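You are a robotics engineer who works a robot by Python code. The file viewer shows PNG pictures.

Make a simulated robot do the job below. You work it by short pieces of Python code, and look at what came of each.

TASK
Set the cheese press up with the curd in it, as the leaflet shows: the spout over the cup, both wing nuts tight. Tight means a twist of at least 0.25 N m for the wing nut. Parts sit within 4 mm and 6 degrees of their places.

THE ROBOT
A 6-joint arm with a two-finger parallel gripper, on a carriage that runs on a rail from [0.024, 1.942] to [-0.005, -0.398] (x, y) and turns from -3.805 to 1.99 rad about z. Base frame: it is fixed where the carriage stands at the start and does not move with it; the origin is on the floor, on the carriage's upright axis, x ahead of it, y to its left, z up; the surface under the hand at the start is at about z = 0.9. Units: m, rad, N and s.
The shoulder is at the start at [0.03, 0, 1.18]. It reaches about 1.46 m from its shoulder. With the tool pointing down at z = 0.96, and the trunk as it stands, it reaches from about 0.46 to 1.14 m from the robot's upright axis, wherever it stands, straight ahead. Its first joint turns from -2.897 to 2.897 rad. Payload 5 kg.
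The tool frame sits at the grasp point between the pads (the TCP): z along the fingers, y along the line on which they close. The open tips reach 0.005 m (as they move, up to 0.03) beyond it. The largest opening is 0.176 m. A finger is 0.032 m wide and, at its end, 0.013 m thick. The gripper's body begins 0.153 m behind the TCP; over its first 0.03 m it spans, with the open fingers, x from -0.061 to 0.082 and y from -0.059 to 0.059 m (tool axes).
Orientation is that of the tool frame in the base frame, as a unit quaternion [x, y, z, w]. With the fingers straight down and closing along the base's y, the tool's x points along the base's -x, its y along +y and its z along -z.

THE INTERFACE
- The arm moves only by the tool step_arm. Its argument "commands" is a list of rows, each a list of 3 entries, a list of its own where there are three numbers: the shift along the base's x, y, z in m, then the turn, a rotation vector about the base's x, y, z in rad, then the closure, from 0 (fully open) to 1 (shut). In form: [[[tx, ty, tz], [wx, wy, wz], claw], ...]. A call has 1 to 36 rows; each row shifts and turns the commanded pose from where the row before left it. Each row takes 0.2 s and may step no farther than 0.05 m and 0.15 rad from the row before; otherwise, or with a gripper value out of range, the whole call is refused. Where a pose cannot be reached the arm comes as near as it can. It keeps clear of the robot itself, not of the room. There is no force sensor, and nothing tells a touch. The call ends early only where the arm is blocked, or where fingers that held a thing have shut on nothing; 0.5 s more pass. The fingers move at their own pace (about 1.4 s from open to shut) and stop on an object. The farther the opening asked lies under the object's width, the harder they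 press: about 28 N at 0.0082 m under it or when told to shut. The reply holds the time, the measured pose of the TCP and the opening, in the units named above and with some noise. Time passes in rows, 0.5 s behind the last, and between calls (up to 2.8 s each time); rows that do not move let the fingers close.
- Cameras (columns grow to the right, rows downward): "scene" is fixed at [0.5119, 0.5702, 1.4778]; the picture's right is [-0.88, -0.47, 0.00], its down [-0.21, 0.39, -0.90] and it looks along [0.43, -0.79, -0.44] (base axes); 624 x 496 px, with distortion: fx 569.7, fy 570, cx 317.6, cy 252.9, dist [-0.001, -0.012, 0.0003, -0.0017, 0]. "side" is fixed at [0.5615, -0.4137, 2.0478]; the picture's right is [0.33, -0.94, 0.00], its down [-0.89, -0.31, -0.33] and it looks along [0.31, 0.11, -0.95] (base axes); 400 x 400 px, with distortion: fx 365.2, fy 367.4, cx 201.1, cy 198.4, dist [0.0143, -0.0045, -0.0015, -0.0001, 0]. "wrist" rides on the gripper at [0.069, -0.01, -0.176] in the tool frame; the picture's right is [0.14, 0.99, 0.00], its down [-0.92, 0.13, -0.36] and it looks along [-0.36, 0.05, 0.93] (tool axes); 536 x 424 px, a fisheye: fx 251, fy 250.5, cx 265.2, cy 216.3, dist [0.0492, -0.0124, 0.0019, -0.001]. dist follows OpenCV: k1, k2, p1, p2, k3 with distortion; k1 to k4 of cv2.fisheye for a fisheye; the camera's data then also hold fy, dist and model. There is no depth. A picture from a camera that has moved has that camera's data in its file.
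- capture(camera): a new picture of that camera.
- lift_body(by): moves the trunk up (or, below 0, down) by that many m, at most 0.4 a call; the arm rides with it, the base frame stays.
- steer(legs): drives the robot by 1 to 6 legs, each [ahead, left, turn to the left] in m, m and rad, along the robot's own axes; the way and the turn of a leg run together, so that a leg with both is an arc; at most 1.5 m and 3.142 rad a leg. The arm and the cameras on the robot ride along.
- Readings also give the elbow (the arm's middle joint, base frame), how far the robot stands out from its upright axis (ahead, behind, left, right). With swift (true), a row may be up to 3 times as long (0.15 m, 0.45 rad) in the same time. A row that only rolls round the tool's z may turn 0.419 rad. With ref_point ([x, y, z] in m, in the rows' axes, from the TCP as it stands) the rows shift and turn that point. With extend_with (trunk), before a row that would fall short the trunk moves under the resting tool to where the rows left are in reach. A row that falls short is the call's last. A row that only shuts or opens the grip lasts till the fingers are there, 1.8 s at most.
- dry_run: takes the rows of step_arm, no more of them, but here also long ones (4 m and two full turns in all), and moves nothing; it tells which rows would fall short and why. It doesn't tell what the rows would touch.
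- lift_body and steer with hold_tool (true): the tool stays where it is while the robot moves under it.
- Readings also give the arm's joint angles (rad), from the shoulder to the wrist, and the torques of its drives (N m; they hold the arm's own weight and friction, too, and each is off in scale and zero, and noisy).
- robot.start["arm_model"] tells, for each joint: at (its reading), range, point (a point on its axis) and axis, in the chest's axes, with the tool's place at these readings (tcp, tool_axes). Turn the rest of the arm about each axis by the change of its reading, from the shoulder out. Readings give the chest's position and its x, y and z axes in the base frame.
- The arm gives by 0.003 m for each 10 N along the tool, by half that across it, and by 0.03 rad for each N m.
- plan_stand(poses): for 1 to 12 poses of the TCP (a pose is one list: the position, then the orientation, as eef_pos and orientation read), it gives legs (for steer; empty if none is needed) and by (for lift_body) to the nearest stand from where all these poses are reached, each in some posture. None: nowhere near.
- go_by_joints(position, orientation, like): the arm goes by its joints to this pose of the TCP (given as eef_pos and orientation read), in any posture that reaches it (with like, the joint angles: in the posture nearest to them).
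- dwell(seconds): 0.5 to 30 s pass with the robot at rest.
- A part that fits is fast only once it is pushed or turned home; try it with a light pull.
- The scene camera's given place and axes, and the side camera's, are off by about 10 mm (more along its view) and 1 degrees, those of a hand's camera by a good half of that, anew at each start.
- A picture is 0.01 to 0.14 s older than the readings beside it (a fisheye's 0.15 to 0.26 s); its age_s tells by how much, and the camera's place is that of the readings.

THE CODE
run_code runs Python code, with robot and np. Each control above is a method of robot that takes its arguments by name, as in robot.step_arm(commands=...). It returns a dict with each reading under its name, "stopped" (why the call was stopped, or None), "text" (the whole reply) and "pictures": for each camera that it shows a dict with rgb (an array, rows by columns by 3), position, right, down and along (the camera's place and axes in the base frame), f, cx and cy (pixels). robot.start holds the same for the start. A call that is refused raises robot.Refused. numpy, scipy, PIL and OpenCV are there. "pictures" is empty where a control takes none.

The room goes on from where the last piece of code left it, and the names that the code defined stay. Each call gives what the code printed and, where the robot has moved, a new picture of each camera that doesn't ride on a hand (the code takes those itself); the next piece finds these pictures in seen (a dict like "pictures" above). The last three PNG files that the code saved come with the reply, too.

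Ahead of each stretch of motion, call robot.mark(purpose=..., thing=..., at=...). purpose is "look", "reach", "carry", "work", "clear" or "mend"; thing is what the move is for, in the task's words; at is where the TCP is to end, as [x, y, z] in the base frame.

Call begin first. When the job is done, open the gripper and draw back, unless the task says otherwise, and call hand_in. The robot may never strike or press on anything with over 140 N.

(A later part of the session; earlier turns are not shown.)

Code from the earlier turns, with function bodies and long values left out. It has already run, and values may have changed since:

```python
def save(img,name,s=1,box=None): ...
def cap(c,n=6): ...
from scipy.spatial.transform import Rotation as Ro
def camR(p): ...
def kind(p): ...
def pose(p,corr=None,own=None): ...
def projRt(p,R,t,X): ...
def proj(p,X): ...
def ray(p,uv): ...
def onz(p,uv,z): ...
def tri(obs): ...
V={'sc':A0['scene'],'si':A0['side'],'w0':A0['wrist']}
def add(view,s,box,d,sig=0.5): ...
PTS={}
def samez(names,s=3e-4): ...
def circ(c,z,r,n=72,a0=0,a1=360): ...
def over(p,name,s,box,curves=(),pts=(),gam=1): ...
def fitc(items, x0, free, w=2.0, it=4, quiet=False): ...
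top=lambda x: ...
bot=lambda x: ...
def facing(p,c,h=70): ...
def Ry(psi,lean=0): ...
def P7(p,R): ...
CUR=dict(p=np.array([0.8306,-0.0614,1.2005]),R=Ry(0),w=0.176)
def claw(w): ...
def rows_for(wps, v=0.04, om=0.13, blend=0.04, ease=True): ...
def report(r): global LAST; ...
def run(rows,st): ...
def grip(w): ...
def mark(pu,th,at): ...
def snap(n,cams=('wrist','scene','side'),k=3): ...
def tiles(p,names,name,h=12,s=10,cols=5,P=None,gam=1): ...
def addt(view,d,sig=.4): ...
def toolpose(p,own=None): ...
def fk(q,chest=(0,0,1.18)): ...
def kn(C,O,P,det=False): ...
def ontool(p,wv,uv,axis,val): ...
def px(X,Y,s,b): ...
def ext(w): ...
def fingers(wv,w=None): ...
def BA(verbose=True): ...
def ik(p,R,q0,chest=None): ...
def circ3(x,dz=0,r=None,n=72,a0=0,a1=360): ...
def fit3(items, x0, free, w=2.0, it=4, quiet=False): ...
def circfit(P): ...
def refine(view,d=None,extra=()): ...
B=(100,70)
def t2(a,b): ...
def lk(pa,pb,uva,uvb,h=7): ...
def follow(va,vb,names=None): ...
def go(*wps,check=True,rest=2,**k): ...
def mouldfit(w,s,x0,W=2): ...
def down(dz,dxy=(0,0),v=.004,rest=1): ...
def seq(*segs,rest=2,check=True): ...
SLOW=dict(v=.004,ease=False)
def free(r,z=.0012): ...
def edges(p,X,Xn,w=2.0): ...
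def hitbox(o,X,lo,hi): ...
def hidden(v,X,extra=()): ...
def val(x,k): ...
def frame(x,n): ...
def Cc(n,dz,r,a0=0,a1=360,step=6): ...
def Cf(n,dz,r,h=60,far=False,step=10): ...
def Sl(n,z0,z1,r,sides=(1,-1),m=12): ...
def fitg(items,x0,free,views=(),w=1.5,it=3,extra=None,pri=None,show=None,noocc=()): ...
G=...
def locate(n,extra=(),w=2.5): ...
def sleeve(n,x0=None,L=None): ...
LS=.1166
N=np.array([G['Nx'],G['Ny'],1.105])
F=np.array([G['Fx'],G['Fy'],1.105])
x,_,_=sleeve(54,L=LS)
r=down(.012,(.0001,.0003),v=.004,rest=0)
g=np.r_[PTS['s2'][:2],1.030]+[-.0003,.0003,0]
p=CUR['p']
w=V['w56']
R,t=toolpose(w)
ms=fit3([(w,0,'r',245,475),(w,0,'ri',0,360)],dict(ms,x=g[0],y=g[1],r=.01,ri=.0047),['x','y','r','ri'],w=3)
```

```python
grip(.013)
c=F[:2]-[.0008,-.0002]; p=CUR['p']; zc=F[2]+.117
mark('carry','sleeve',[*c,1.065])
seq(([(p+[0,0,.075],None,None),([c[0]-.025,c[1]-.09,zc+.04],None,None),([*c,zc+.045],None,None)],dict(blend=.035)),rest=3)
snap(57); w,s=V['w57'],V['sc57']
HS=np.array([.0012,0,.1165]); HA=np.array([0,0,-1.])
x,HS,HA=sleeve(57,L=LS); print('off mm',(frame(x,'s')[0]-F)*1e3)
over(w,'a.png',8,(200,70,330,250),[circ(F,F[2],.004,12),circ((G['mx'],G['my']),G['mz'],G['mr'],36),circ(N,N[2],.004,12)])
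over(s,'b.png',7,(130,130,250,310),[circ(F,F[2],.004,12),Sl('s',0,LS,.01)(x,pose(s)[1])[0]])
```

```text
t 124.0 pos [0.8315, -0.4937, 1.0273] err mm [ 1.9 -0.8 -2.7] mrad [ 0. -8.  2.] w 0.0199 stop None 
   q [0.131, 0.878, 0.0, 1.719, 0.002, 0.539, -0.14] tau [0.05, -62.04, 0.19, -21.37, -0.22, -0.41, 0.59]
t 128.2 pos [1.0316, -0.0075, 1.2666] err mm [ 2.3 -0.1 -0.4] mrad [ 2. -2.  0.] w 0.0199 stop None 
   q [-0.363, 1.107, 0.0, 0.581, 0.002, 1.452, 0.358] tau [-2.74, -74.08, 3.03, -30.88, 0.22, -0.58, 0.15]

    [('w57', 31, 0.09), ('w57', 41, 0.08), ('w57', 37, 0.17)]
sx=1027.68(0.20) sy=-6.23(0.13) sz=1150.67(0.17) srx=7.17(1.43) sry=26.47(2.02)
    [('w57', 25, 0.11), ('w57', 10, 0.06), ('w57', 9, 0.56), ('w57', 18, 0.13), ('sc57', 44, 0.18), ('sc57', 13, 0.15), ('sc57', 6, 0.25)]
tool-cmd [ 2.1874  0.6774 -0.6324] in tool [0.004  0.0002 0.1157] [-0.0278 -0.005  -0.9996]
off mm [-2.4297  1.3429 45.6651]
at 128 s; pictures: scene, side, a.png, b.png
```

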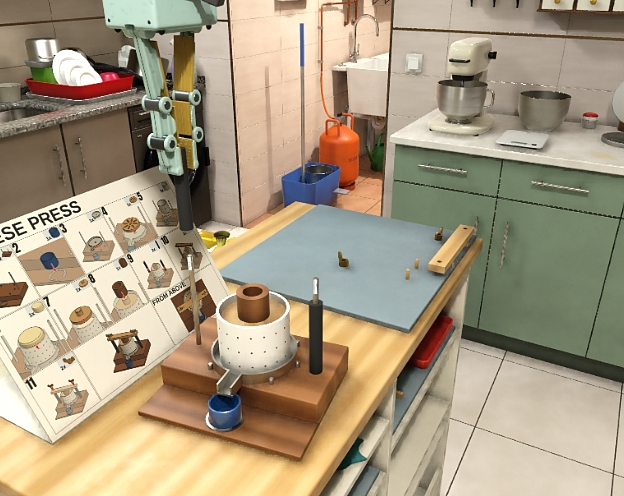

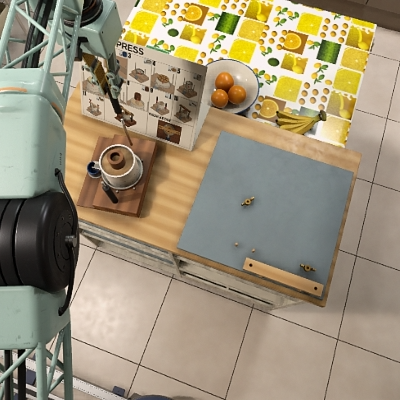

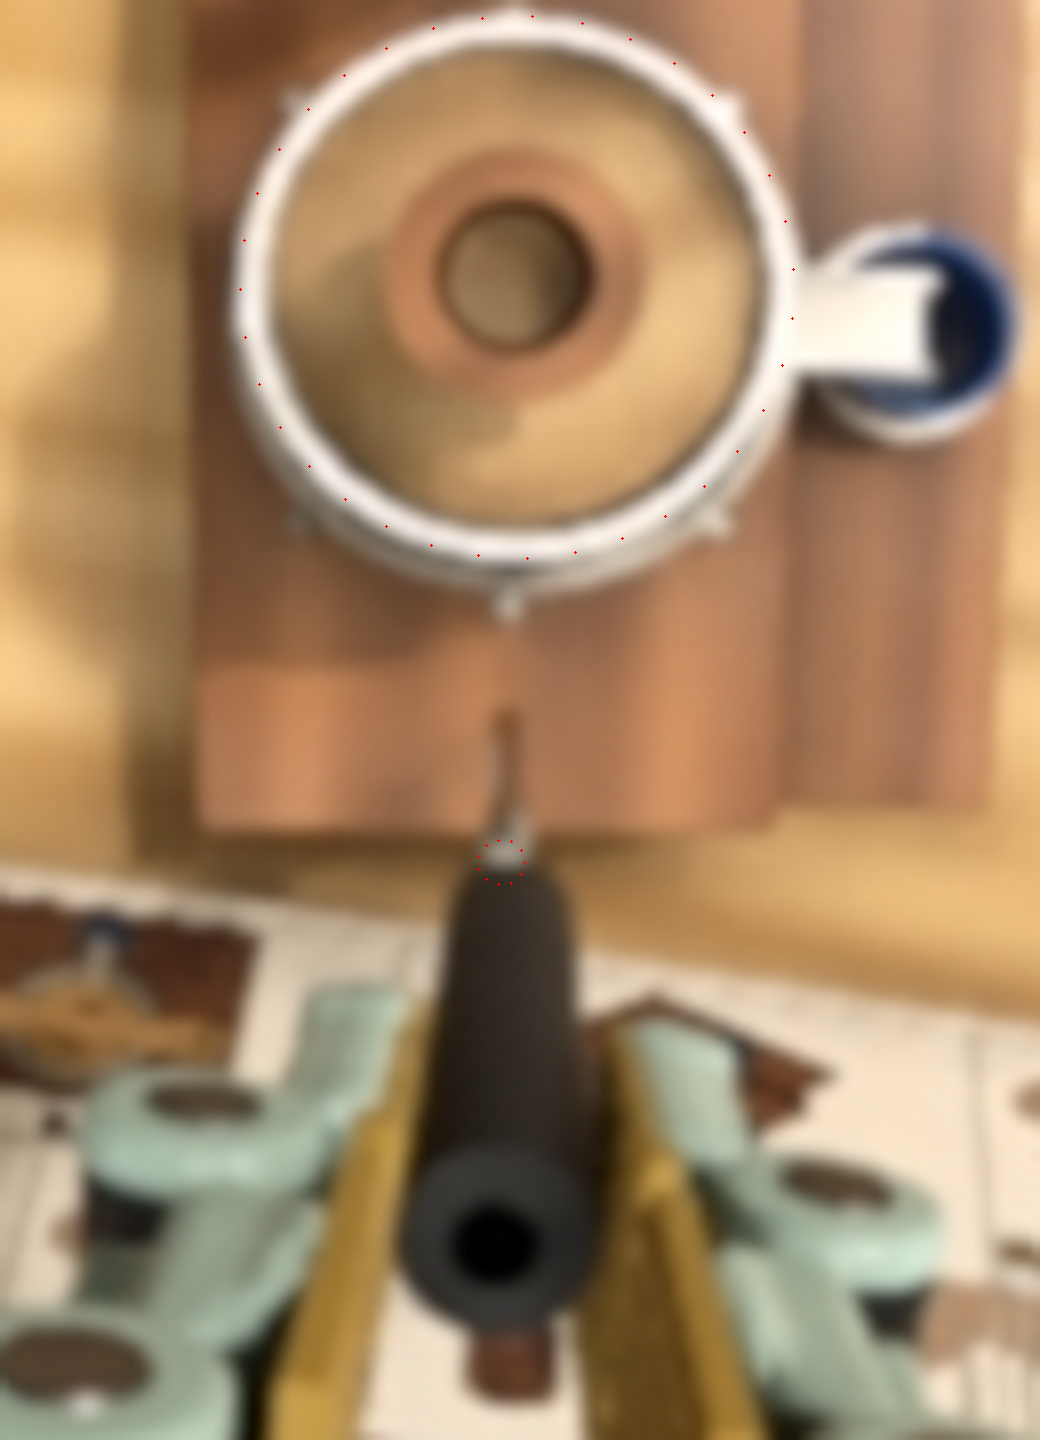

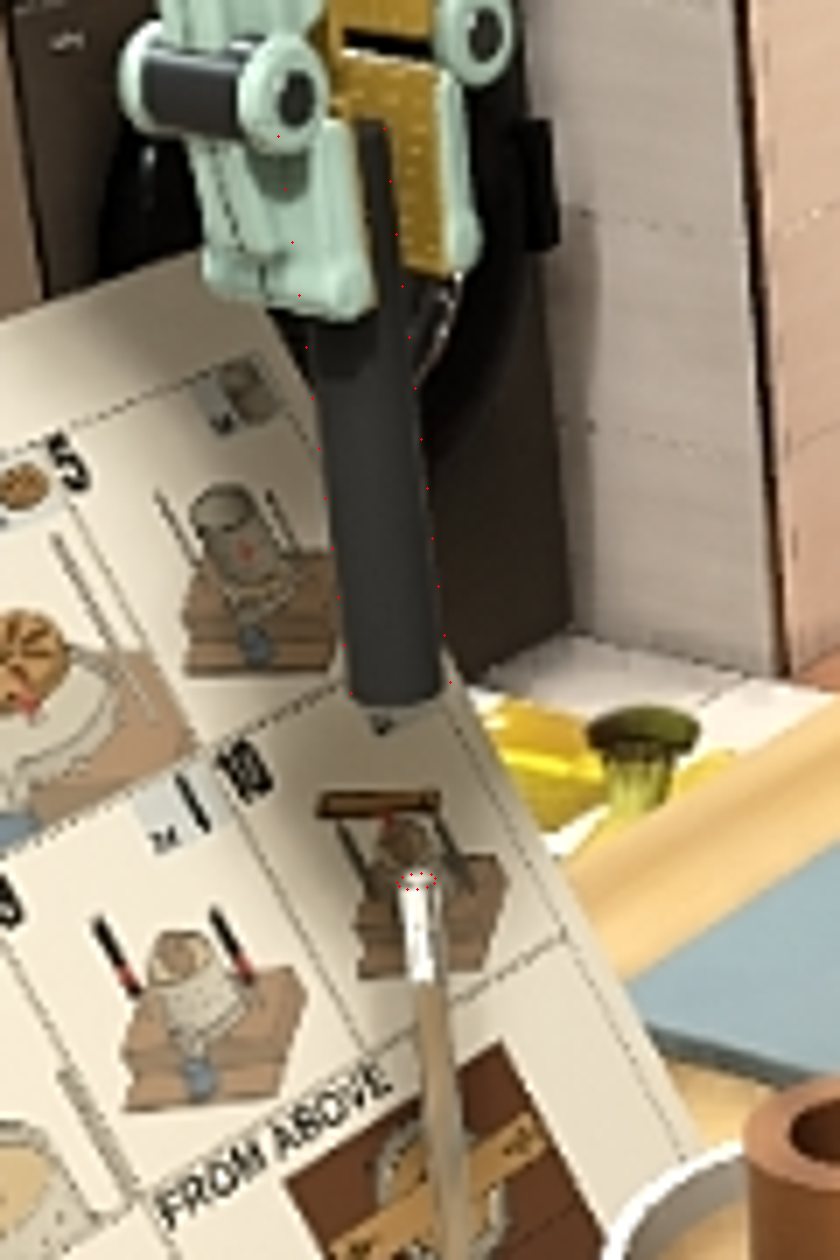

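```python
R,t=toolpose(w)
for sides in((1,),(-1,)):
    b=t+R@[.0025,0,.1165]; x=dict(G,sx=b[0],sy=b[1],sz=b[2],L=LS,sry=.012)
    x=fitg([('w57',Cc('s','L',.0047,step=15)),('w57',Cf('s','L',.01,50,True)),('w57',Cf('s',0,.01,80)),('w57',Sl('s',.005,.05,.01)),('sc57',Sl('s',.005,.06,.01,sides,m=25)),('sc57',Cf('s',0,.01,80))],x,['sx','sy','sz','srx','sry'],w=1.5,noocc=(0,1))
    c,Rs=frame(x,'s'); print((c-t)@R,Rs[:,2]@R)
    if sides==(-1,): HS=(c-t)@R; HA=Rs[:,2]@R
over(w,'a.png',16,(240,155,290,205),[Cf('s',0,.01,80)(x,pose(w)[1])[0]],gam=.7)
over(s,'b.png',14,(160,180,210,245),[Sl('s',0,LS,.01,m=30)(x,pose(s)[1])[0],Cf('s',0,.01,80)(x,pose(s)[1])[0]],gam=.6)
```

```text
sx=1027.90(0.23) sy=-6.24(0.13) sz=1150.54(0.19) srx=7.01(1.42) sry=24.99(2.14)
    [('w57', 25, 0.12), ('w57', 10, 0.06), ('w57', 10, 0.56), ('w57', 18, 0.11), ('sc57', 25, 0.23), ('sc57', 17, 0.13)]
[0.0037 0.0002 0.1158] [-0.0263 -0.0049 -0.9996]
sx=1028.11(0.22) sy=-6.19(0.12) sz=1150.47(0.19) srx=7.44(1.38) sry=23.44(2.04)
    [('w57', 25, 0.12), ('w57', 10, 0.06), ('w57', 10, 0.47), ('w57', 18, 0.11), ('sc57', 25, 0.24), ('sc57', 17, 0.1)]
[0.0035 0.0003 0.1159] [-0.0247 -0.0053 -0.9997]
at 128 s; pictures: a.png, b.png
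```

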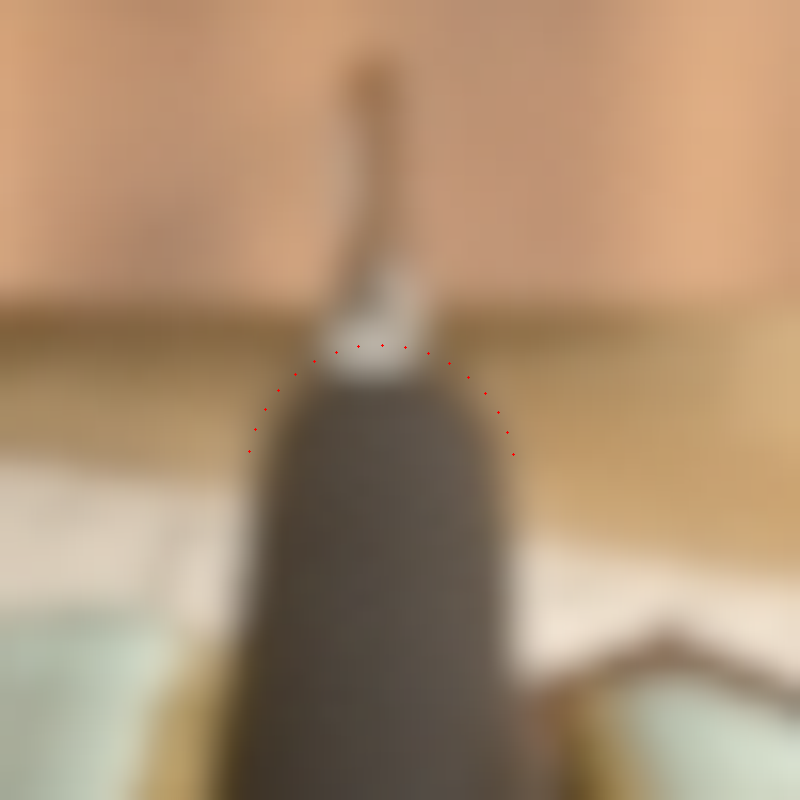

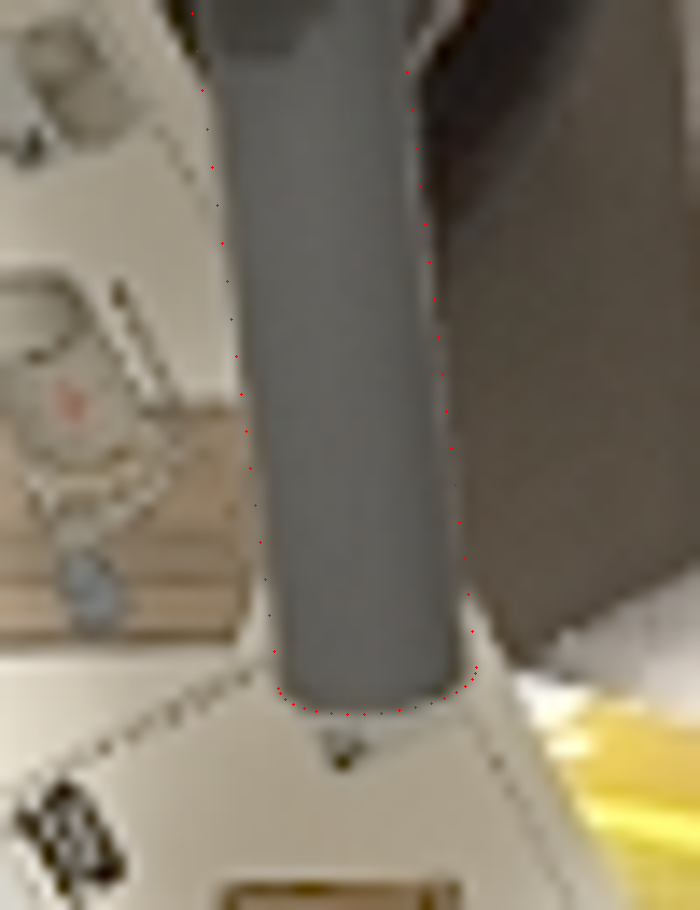

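```python
HS=np.array([.0026,.0002,.116]); HA=np.array([-.015,-.005,-1])
Rn=Ro.from_rotvec([-.005,-.014,0])*CUR['R']
tg=F+[0,0,.003]-Rn.apply(HS)-[.001,-.0002,-.001]
seq(([(tg+[0,0,.018],Rn,None)],dict(v=.015)),([(tg,None,None)],SLOW),rest=3)
snap(58); w,s=V['w58'],V['sc58']
x,HS,HA=sleeve(58,L=LS); print('off mm',(frame(x,'s')[0]-F)*1e3)
xw=fitg([('w58',Cc('s','L',.0047,step=15)),('w58',Cf('s','L',.01,50,True)),('w58',Cf('s',0,.01,80)),('w58',Sl('s',.005,.05,.01))],x,['sx','sy','srx','sry'],w=2,noocc=(0,1))
over(w,'a.png',16,(240,145,290,205),[Cf('s',0,.01,80)(x,pose(w)[1])[0],Sl('F',-.157,0,.004)(G,pose(w)[1])[0]],gam=.7)
over(s,'b.png',14,(165,210,215,300),[Sl('s',0,LS,.01,m=30)(x,pose(s)[1])[0],Cf('s',0,.01,80)(x,pose(s)[1])[0],Sl('F',-.1,0,.004,m=30)(G,pose(s)[1])[0]],gam=.8)
```

```text
t 130.5 pos [1.0305, -0.0085, 1.222] err mm [ 0.4 -1.5 -3. ] mrad [3. 0. 2.] w 0.0199 stop None 
   q [-0.365, 1.103, 0.0, 0.681, -0.005, 1.346, 0.361] tau [-0.94, -73.86, 3.94, -33.32, -0.01, -0.5, 0.38]

    [('w58', 31, 0.08), ('w58', 42, 0.08), ('w58', 37, 0.12)]
sx=1029.59(0.16) sy=-7.23(0.11) sz=1106.91(0.22) srx=4.11(1.22) sry=5.08(1.75)
    [('w58', 25, 0.05), ('w58', 11, 0.1), ('w58', 13, 0.2), ('w58', 18, 0.07), ('sc58', 46, 0.25), ('sc58', 10, 0.19), ('sc58', 3, 0.07)]
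tool-cmd [ 0.4982 -0.4008 -1.6433] in tool [0.0027 0.0003 0.1164] [-0.0202 -0.0056 -0.9998]
off mm [-0.5126  0.3482  1.9137]
sx=1030.00(0.24) sy=-7.18(0.11) srx=4.40(1.25) sry=1.66(2.22)
    [('w58', 25, 0.05), ('w58', 11, 0.05), ('w58', 12, 0.17), ('w58', 17, 0.05)]
at 131 s; pictures: scene, side, a.png, b.png
```

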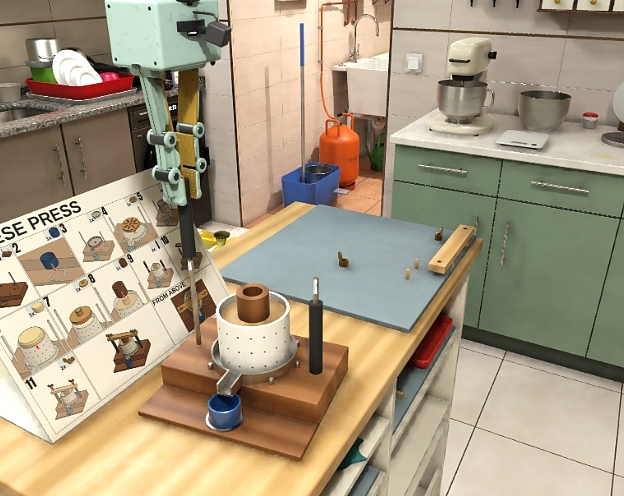

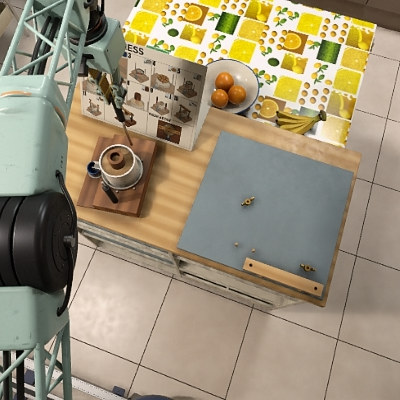

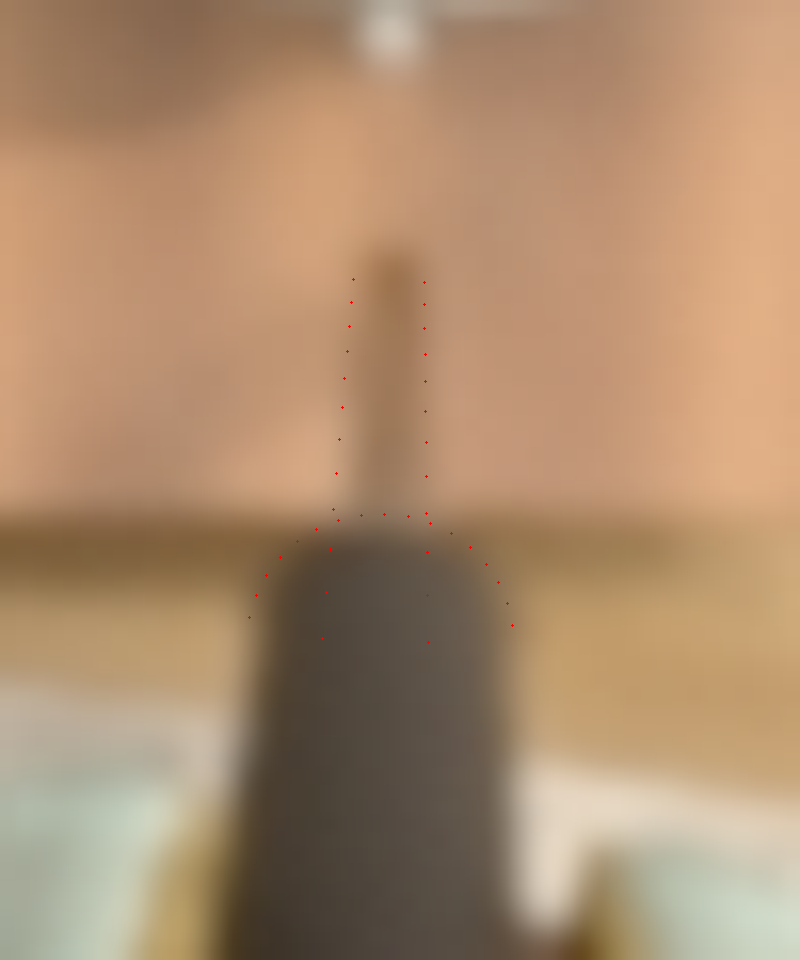

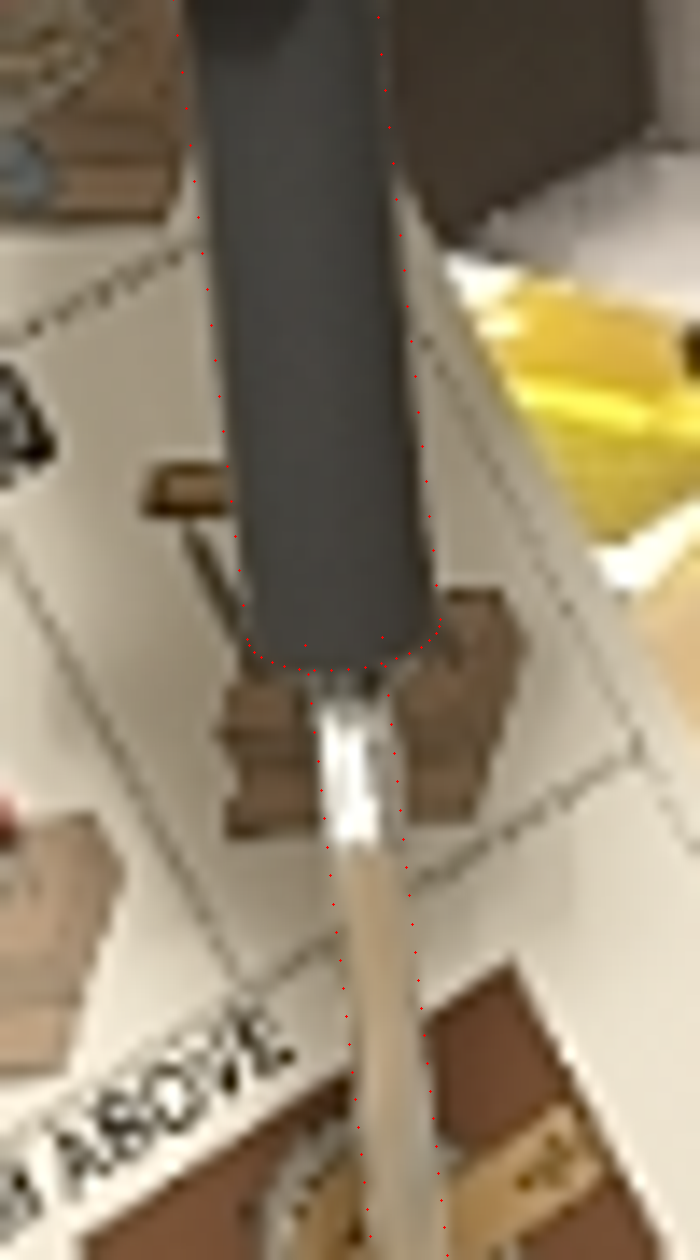

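```python
r=down(.0065,(.0001,-.0001),v=.002)
snap(59)
x,_,_=sleeve(59,L=LS); print('off mm',(frame(x,'s')[0]-F)*1e3)
save(V['sc59']['rgb'],'a.png',14,(165,225,215,300))
```

```text
t 131.7 pos [1.0303, -0.0088, 1.216] err mm [ 0.1 -1.7 -2.5] mrad [3. 0. 2.] w 0.0199 stop None 
   q [-0.365, 1.105, 0.0, 0.689, -0.005, 1.335, 0.361] tau [-0.53, -73.64, 2.74, -32.98, 0.02, -0.37, 0.13]

    [('w59', 31, 0.08), ('w59', 40, 0.05), ('w59', 37, 0.08)]
sx=1029.61(0.18) sy=-7.38(0.12) sz=1099.64(0.25) srx=5.48(1.35) sry=10.22(1.87)
    [('w59', 25, 0.1), ('w59', 11, 0.11), ('w59', 13, 0.29), ('w59', 18, 0.08), ('sc59', 43, 0.23), ('sc59', 10, 0.22), ('sc59', 3, 0.52)]
tool-cmd [ 0.3738 -0.656  -1.116 ] in tool [0.0026 0.0004 0.1177] [-0.0242 -0.0055 -0.9997]
off mm [-0.4911  0.1961 -5.3643]
at 132 s; pictures: scene, side, a.png
```

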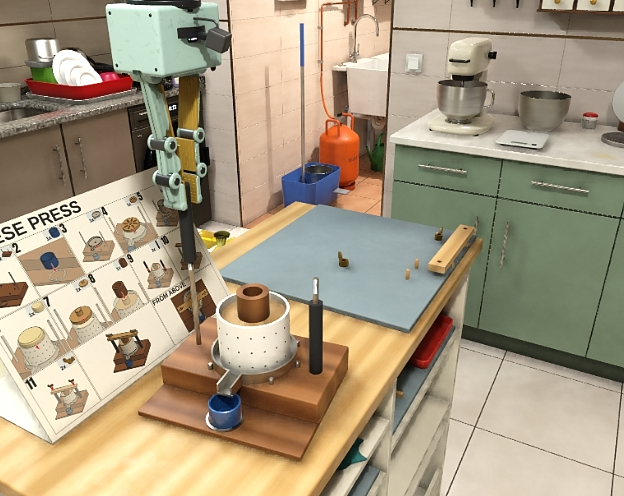

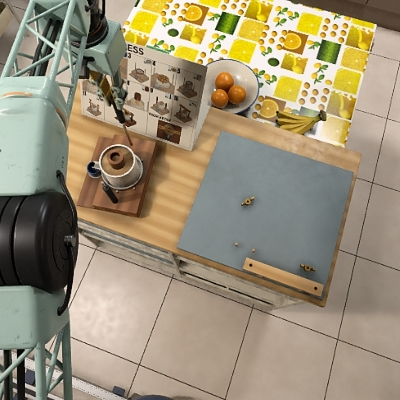

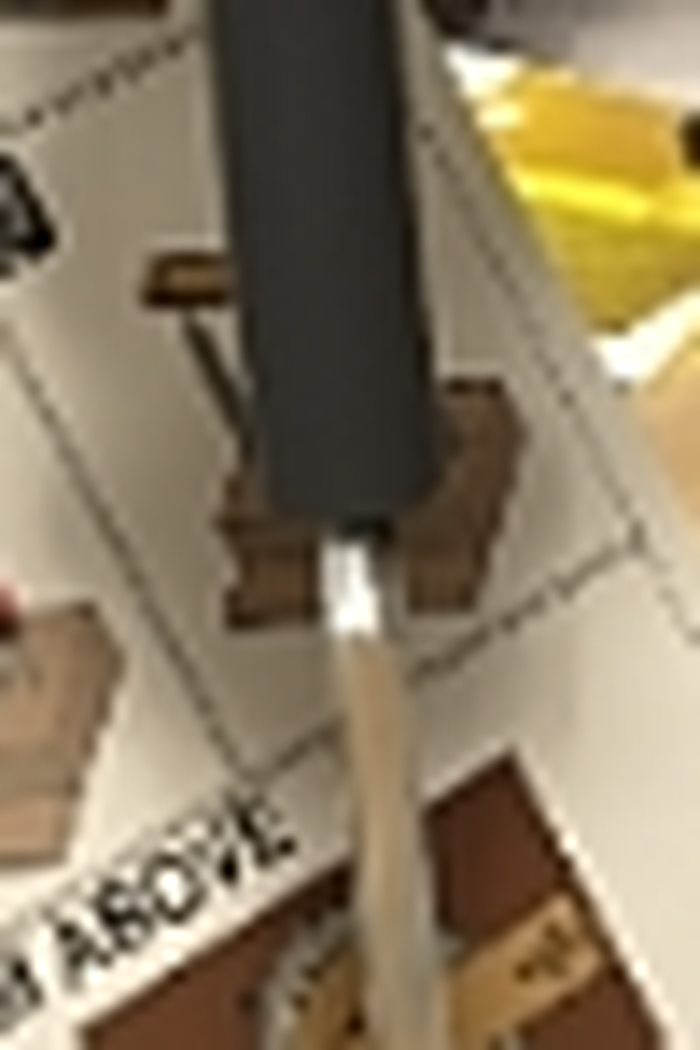

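```python
p=CUR['p']; seq(([(p+[0,.0004,-.142],None,None)],dict(v=.012)),([(p+[0,.0004,-.153],None,None)],SLOW),rest=0)
snap(60)
save(V['sc60']['rgb'],'a.png',7,(150,220,270,370)); save(V['w60']['rgb'],'b.png',4,(100,30,440,290))
w=V['w56']; print([onz(w,px(*uv,4,B),.9365) for uv in[(749,263),(726,395),(663,316)]])
# bar box overlay
hb=(PTS['h1']+PTS['h2'])/2; u=(PTS['h1']-PTS['h2']); u[2]=0; u/=np.linalg.norm(u); v=np.array([-u[1],u[0],0])
def boxc(c,u,v,L,W,T):
    q=[c+a*L*u+b*W*v for a,b in[(1,1),(1,-1),(-1,-1),(-1,1),(1,1)]]
    return [np.linspace(q[i],q[i+1],10)-[0,0,z] for i in range(4) for z in(0,T)]
over(V['sc60'],'c.png',16,(420,215,485,285),boxc(hb,u,v,.124,.02,.016))
```

```text
t 135.2 pos [1.0285, -0.0082, 1.064] err mm [-1.7 -1.5 -1.5] mrad [ 5. -2.  2.] w 0.0199 stop None 
   q [-0.365, 1.199, 0.0, 0.803, -0.007, 1.126, 0.363] tau [-0.43, -75.61, 3.84, -29.64, -0.73, 0.59, 0.76]
[array([ 0.7644, -0.4779,  0.9365]), array([ 0.8003, -0.4782,  0.9365]), array([ 0.7817, -0.498 ,  0.9365])]
at 135 s; pictures: scene, side, a.png, b.png, c.png
```

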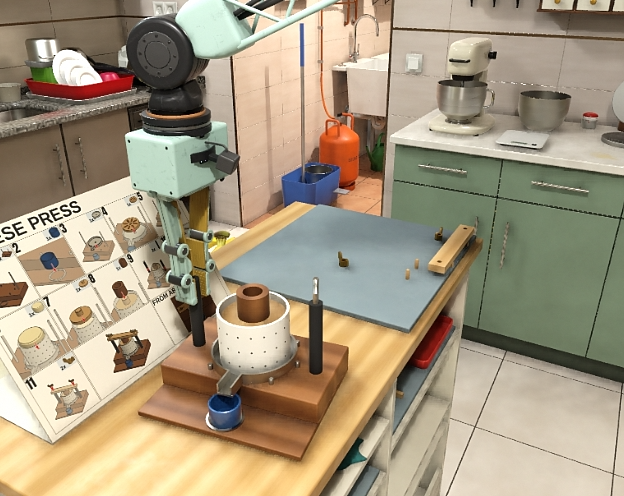

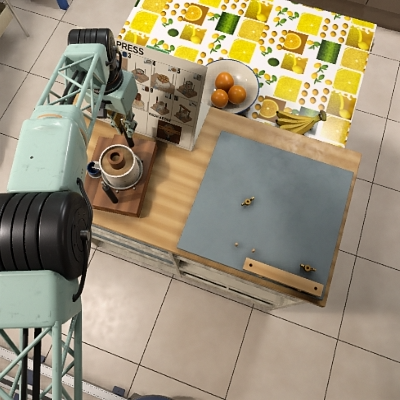

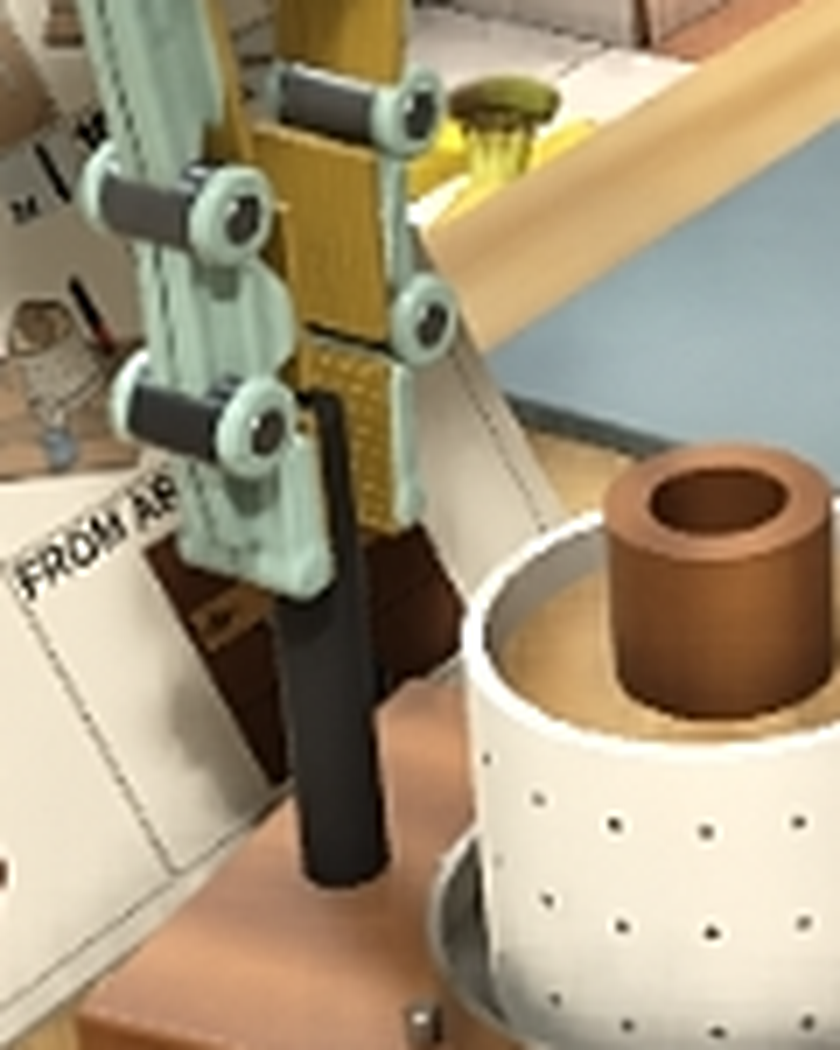

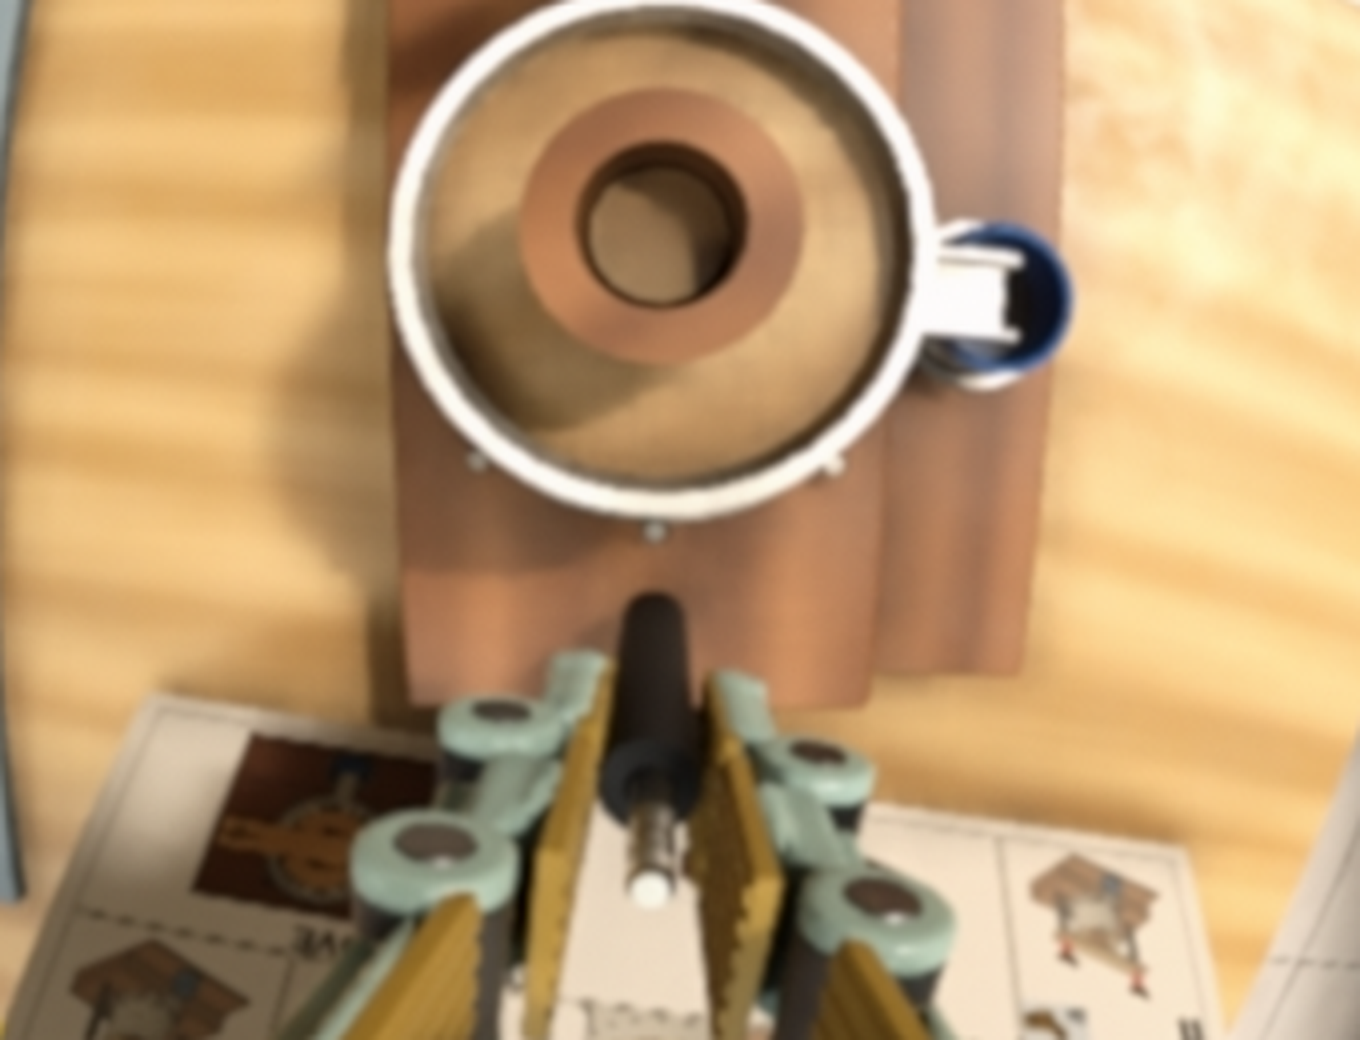

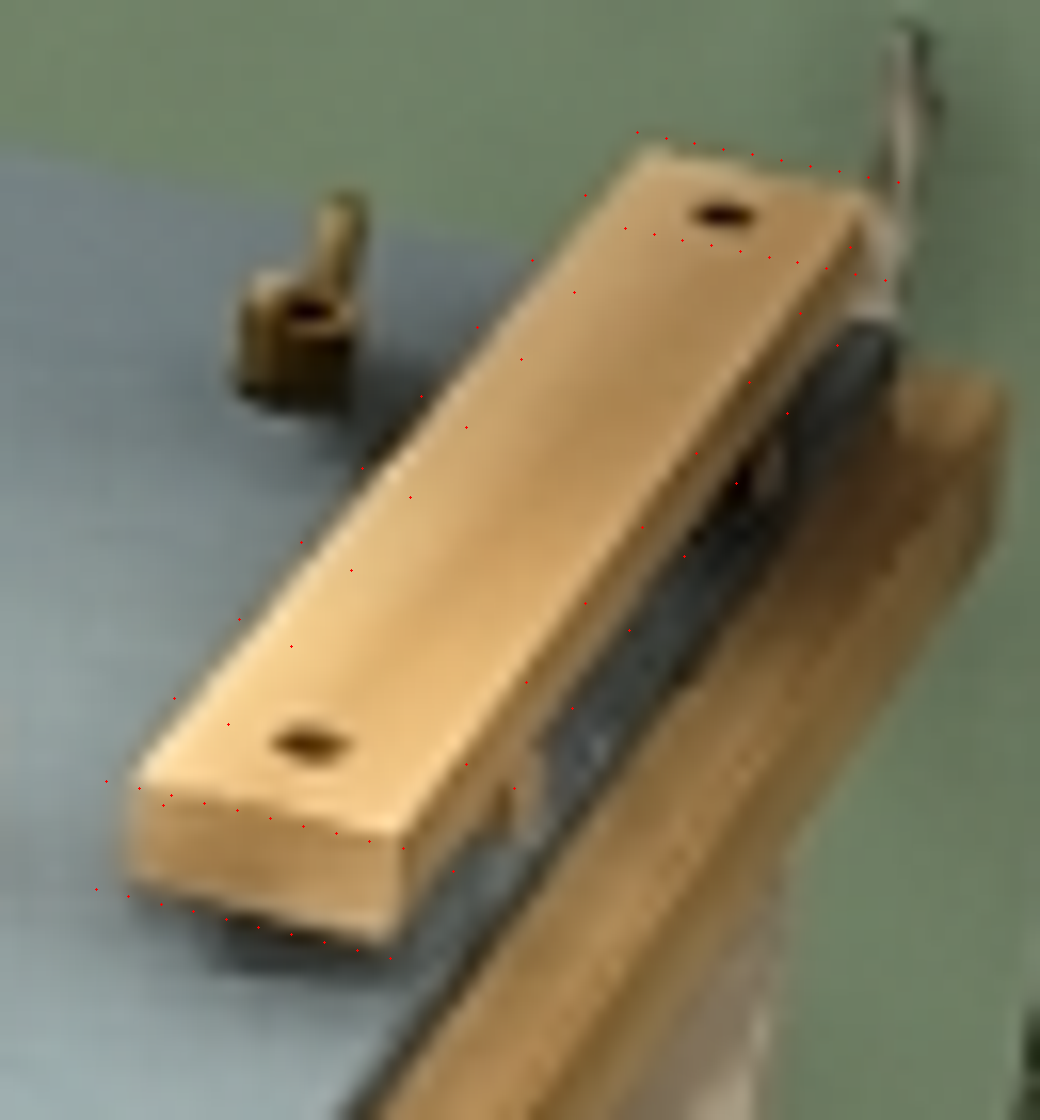

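```python
mark('clear','sleeve',CUR['p']+[0,0,.09])
grip(.034)
snap(61)
pb=np.degrees(np.arctan2(u[1],u[0]))-180; print(pb)
g=np.r_[hb[:2],.955]+[-.0005,.0003,0]
mark('reach','crossbar',g)
p=CUR['p']
seq(([(p+[0,0,.095],None,None),([.96,-.18,1.15],Ry(-25),.045),([g[0],g[1],1.03],Ry(pb),.06),([g[0],g[1],.985],None,None)],dict(blend=.025)),([(g,None,.052)],dict(v=.008,ease=False)))
snap(62); w=V['w62']
R,t=toolpose(w); print(t-g,(Ro.from_matrix(R)*CUR['R'].inv()).as_rotvec())
for k in('h1','h2'):
    m=fit3([(w,0,'r',0,360)],dict(x=PTS[k][0],y=PTS[k][1],z=PTS[k][2],r=.0049),['x','y','r'],w=3); print((np.array([m['x'],m['y'],m['z']])-t)@R)
over(w,'a.png',4,(100,40,440,330),pts=[PTS['h1'],PTS['h2']])
```

```text
t 135.9 pos [1.0286, -0.0087, 1.0645] err mm [-1.6 -2.  -1. ] mrad [ 5. -2.  2.] w 0.0339 stop None 
   q [-0.365, 1.199, 0.0, 0.803, -0.007, 1.126, 0.363] tau [-1.36, -72.3, 3.05, -30.93, -0.13, -0.67, 0.51]
-90.73032265256911
t 141.7 pos [0.7816, -0.5979, 0.9542] err mm [ 1.3 -1.  -0.8] mrad [ 0.  3. -1.] w 0.0504 stop None 
   q [0.271, 0.951, 0.0, 1.775, 0.0, 0.419, 1.311] tau [-0.43, -59.78, 2.07, -17.61, -0.15, -0.62, 0.23]
[ 0.0019 -0.0018 -0.002 ] [0.0012 0.0001 0.001 ]
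{'x': 0.7814, 'y': -0.4991, 'z': 0.9365, 'r': 0.0049} [(72, 0.06)]
[ 0.0995 -0.002   0.0167]
{'x': 0.7793, 'y': -0.6975, 'z': 0.9364, 'r': 0.0049} [(72, 0.07)]
[-0.0989 -0.0017  0.0165]
at 142 s; pictures: scene, side, a.png
```

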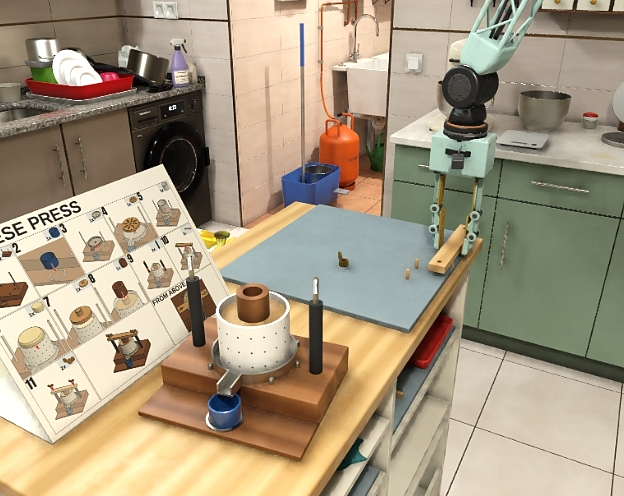

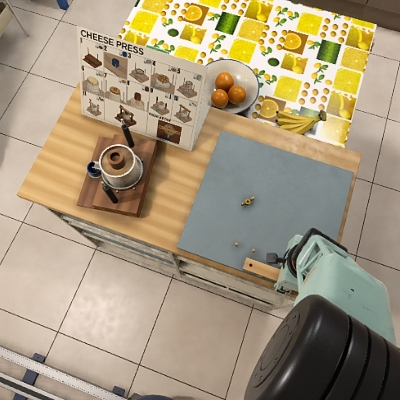

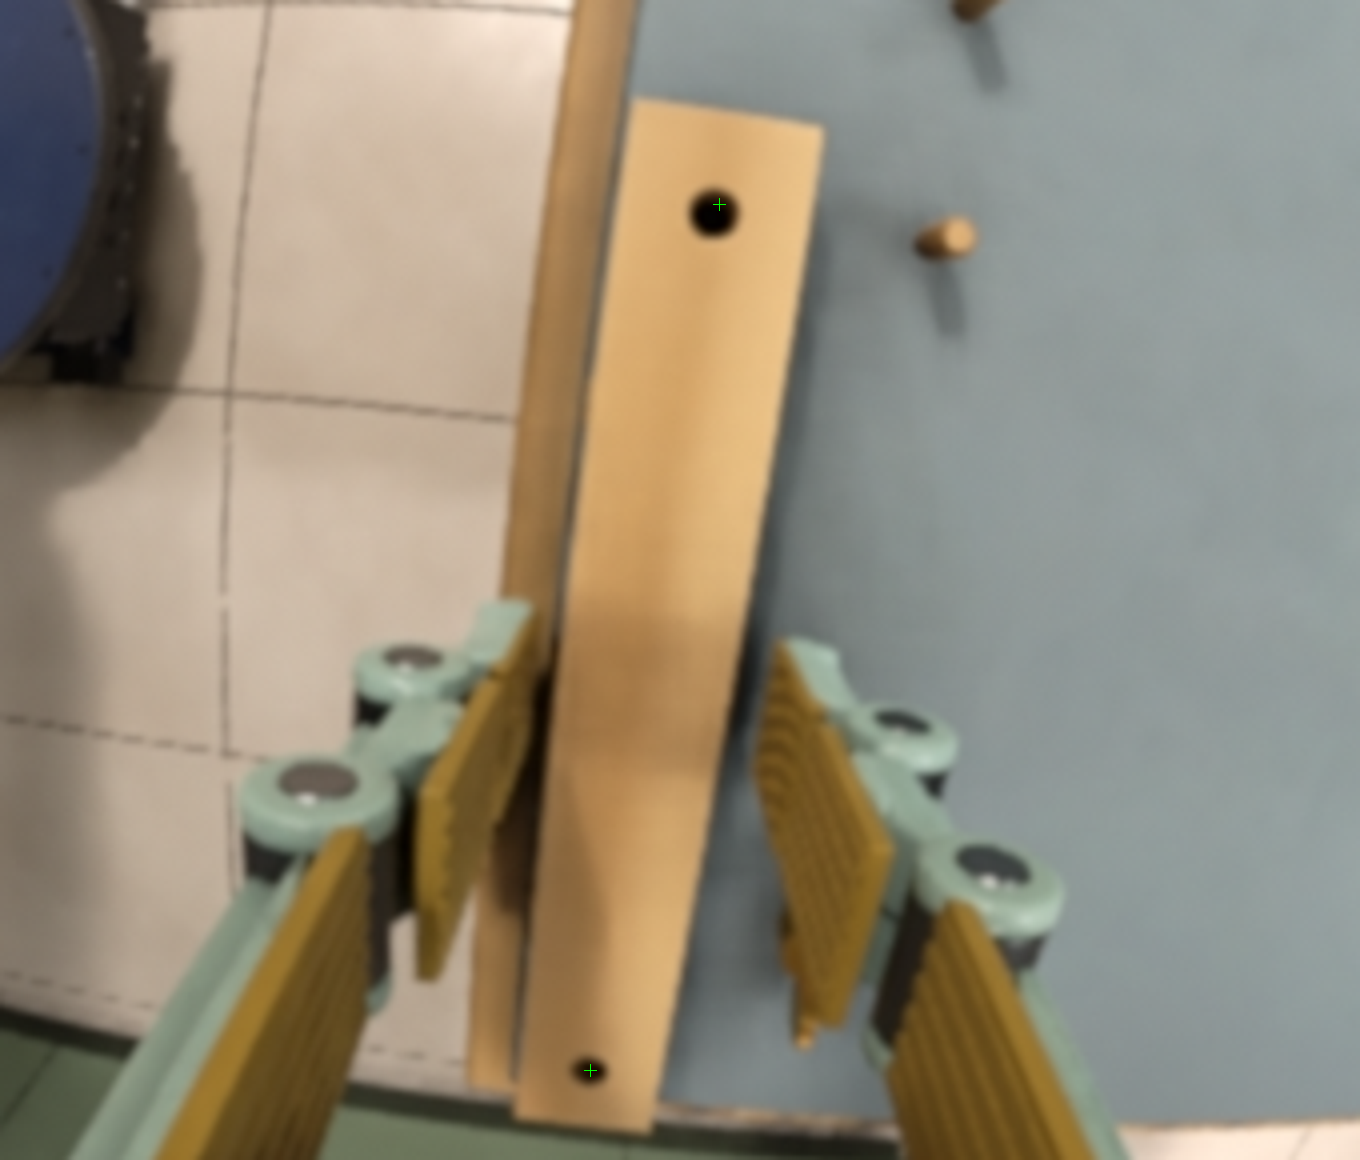

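```python
go((CUR['p']+[-.0015,0,0],None,.044),rest=0,check=False)
grip(.026)
snap(63)
dd=F-N; pa=np.degrees(np.arctan2(dd[1],dd[0])); cb=(N+F)/2; print(pa,cb)
c=cb[:2]-[.0007,-.0004]; p=CUR['p']; zc=1.105+.034
mark('carry','crossbar',[*c,1.10])
seq(([(p+[0,0,.06],None,None),([.90,-.17,1.18],Ry(pa-8),None),([*c,1.18],Ry(pa),None),([*c,zc+.024],None,None)],dict(blend=.035)),([([*c,zc+.006],None,None)],SLOW))
snap(64); w,s=V['w64'],V['sc64']
over(w,'a.png',4,(100,40,440,330),pts=[N,F])
over(s,'b.png',7,(165,220,355,320),pts=[N,F])
```

```text
t 142.4 pos [0.7801, -0.5965, 0.9542] err mm [ 1.3  0.4 -0.8] mrad [ 0.  0. -1.] w 0.0434 stop None 
   q [0.271, 0.951, 0.0, 1.778, -0.002, 0.415, 1.311] tau [0.75, -60.08, 1.91, -17.63, 0.07, -0.24, 0.66]
t 143.2 pos [0.7801, -0.5965, 0.9542] err mm [ 1.3  0.4 -0.8] mrad [ 0.  0. -1.] w 0.0361 stop None 
   q [0.271, 0.949, 0.0, 1.778, -0.002, 0.415, 1.312] tau [-1.85, -60.03, 3.19, -16.19, -0.11, -0.43, 0.43]
7.547394244906443 [ 0.9309 -0.0207  1.105 ]
t 148.5 pos [0.9319, -0.0209, 1.1454] err mm [ 1.7 -0.6  0.4] mrad [ 0. -4.  0.] w 0.0361 stop None 
   q [-0.386, 0.955, 0.0, 1.194, -0.002, 0.99, 0.251] tau [-0.39, -67.46, 3.61, -29.2, -0.16, -0.72, 0.06]
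at 149 s; pictures: scene, side, a.png, b.png
```

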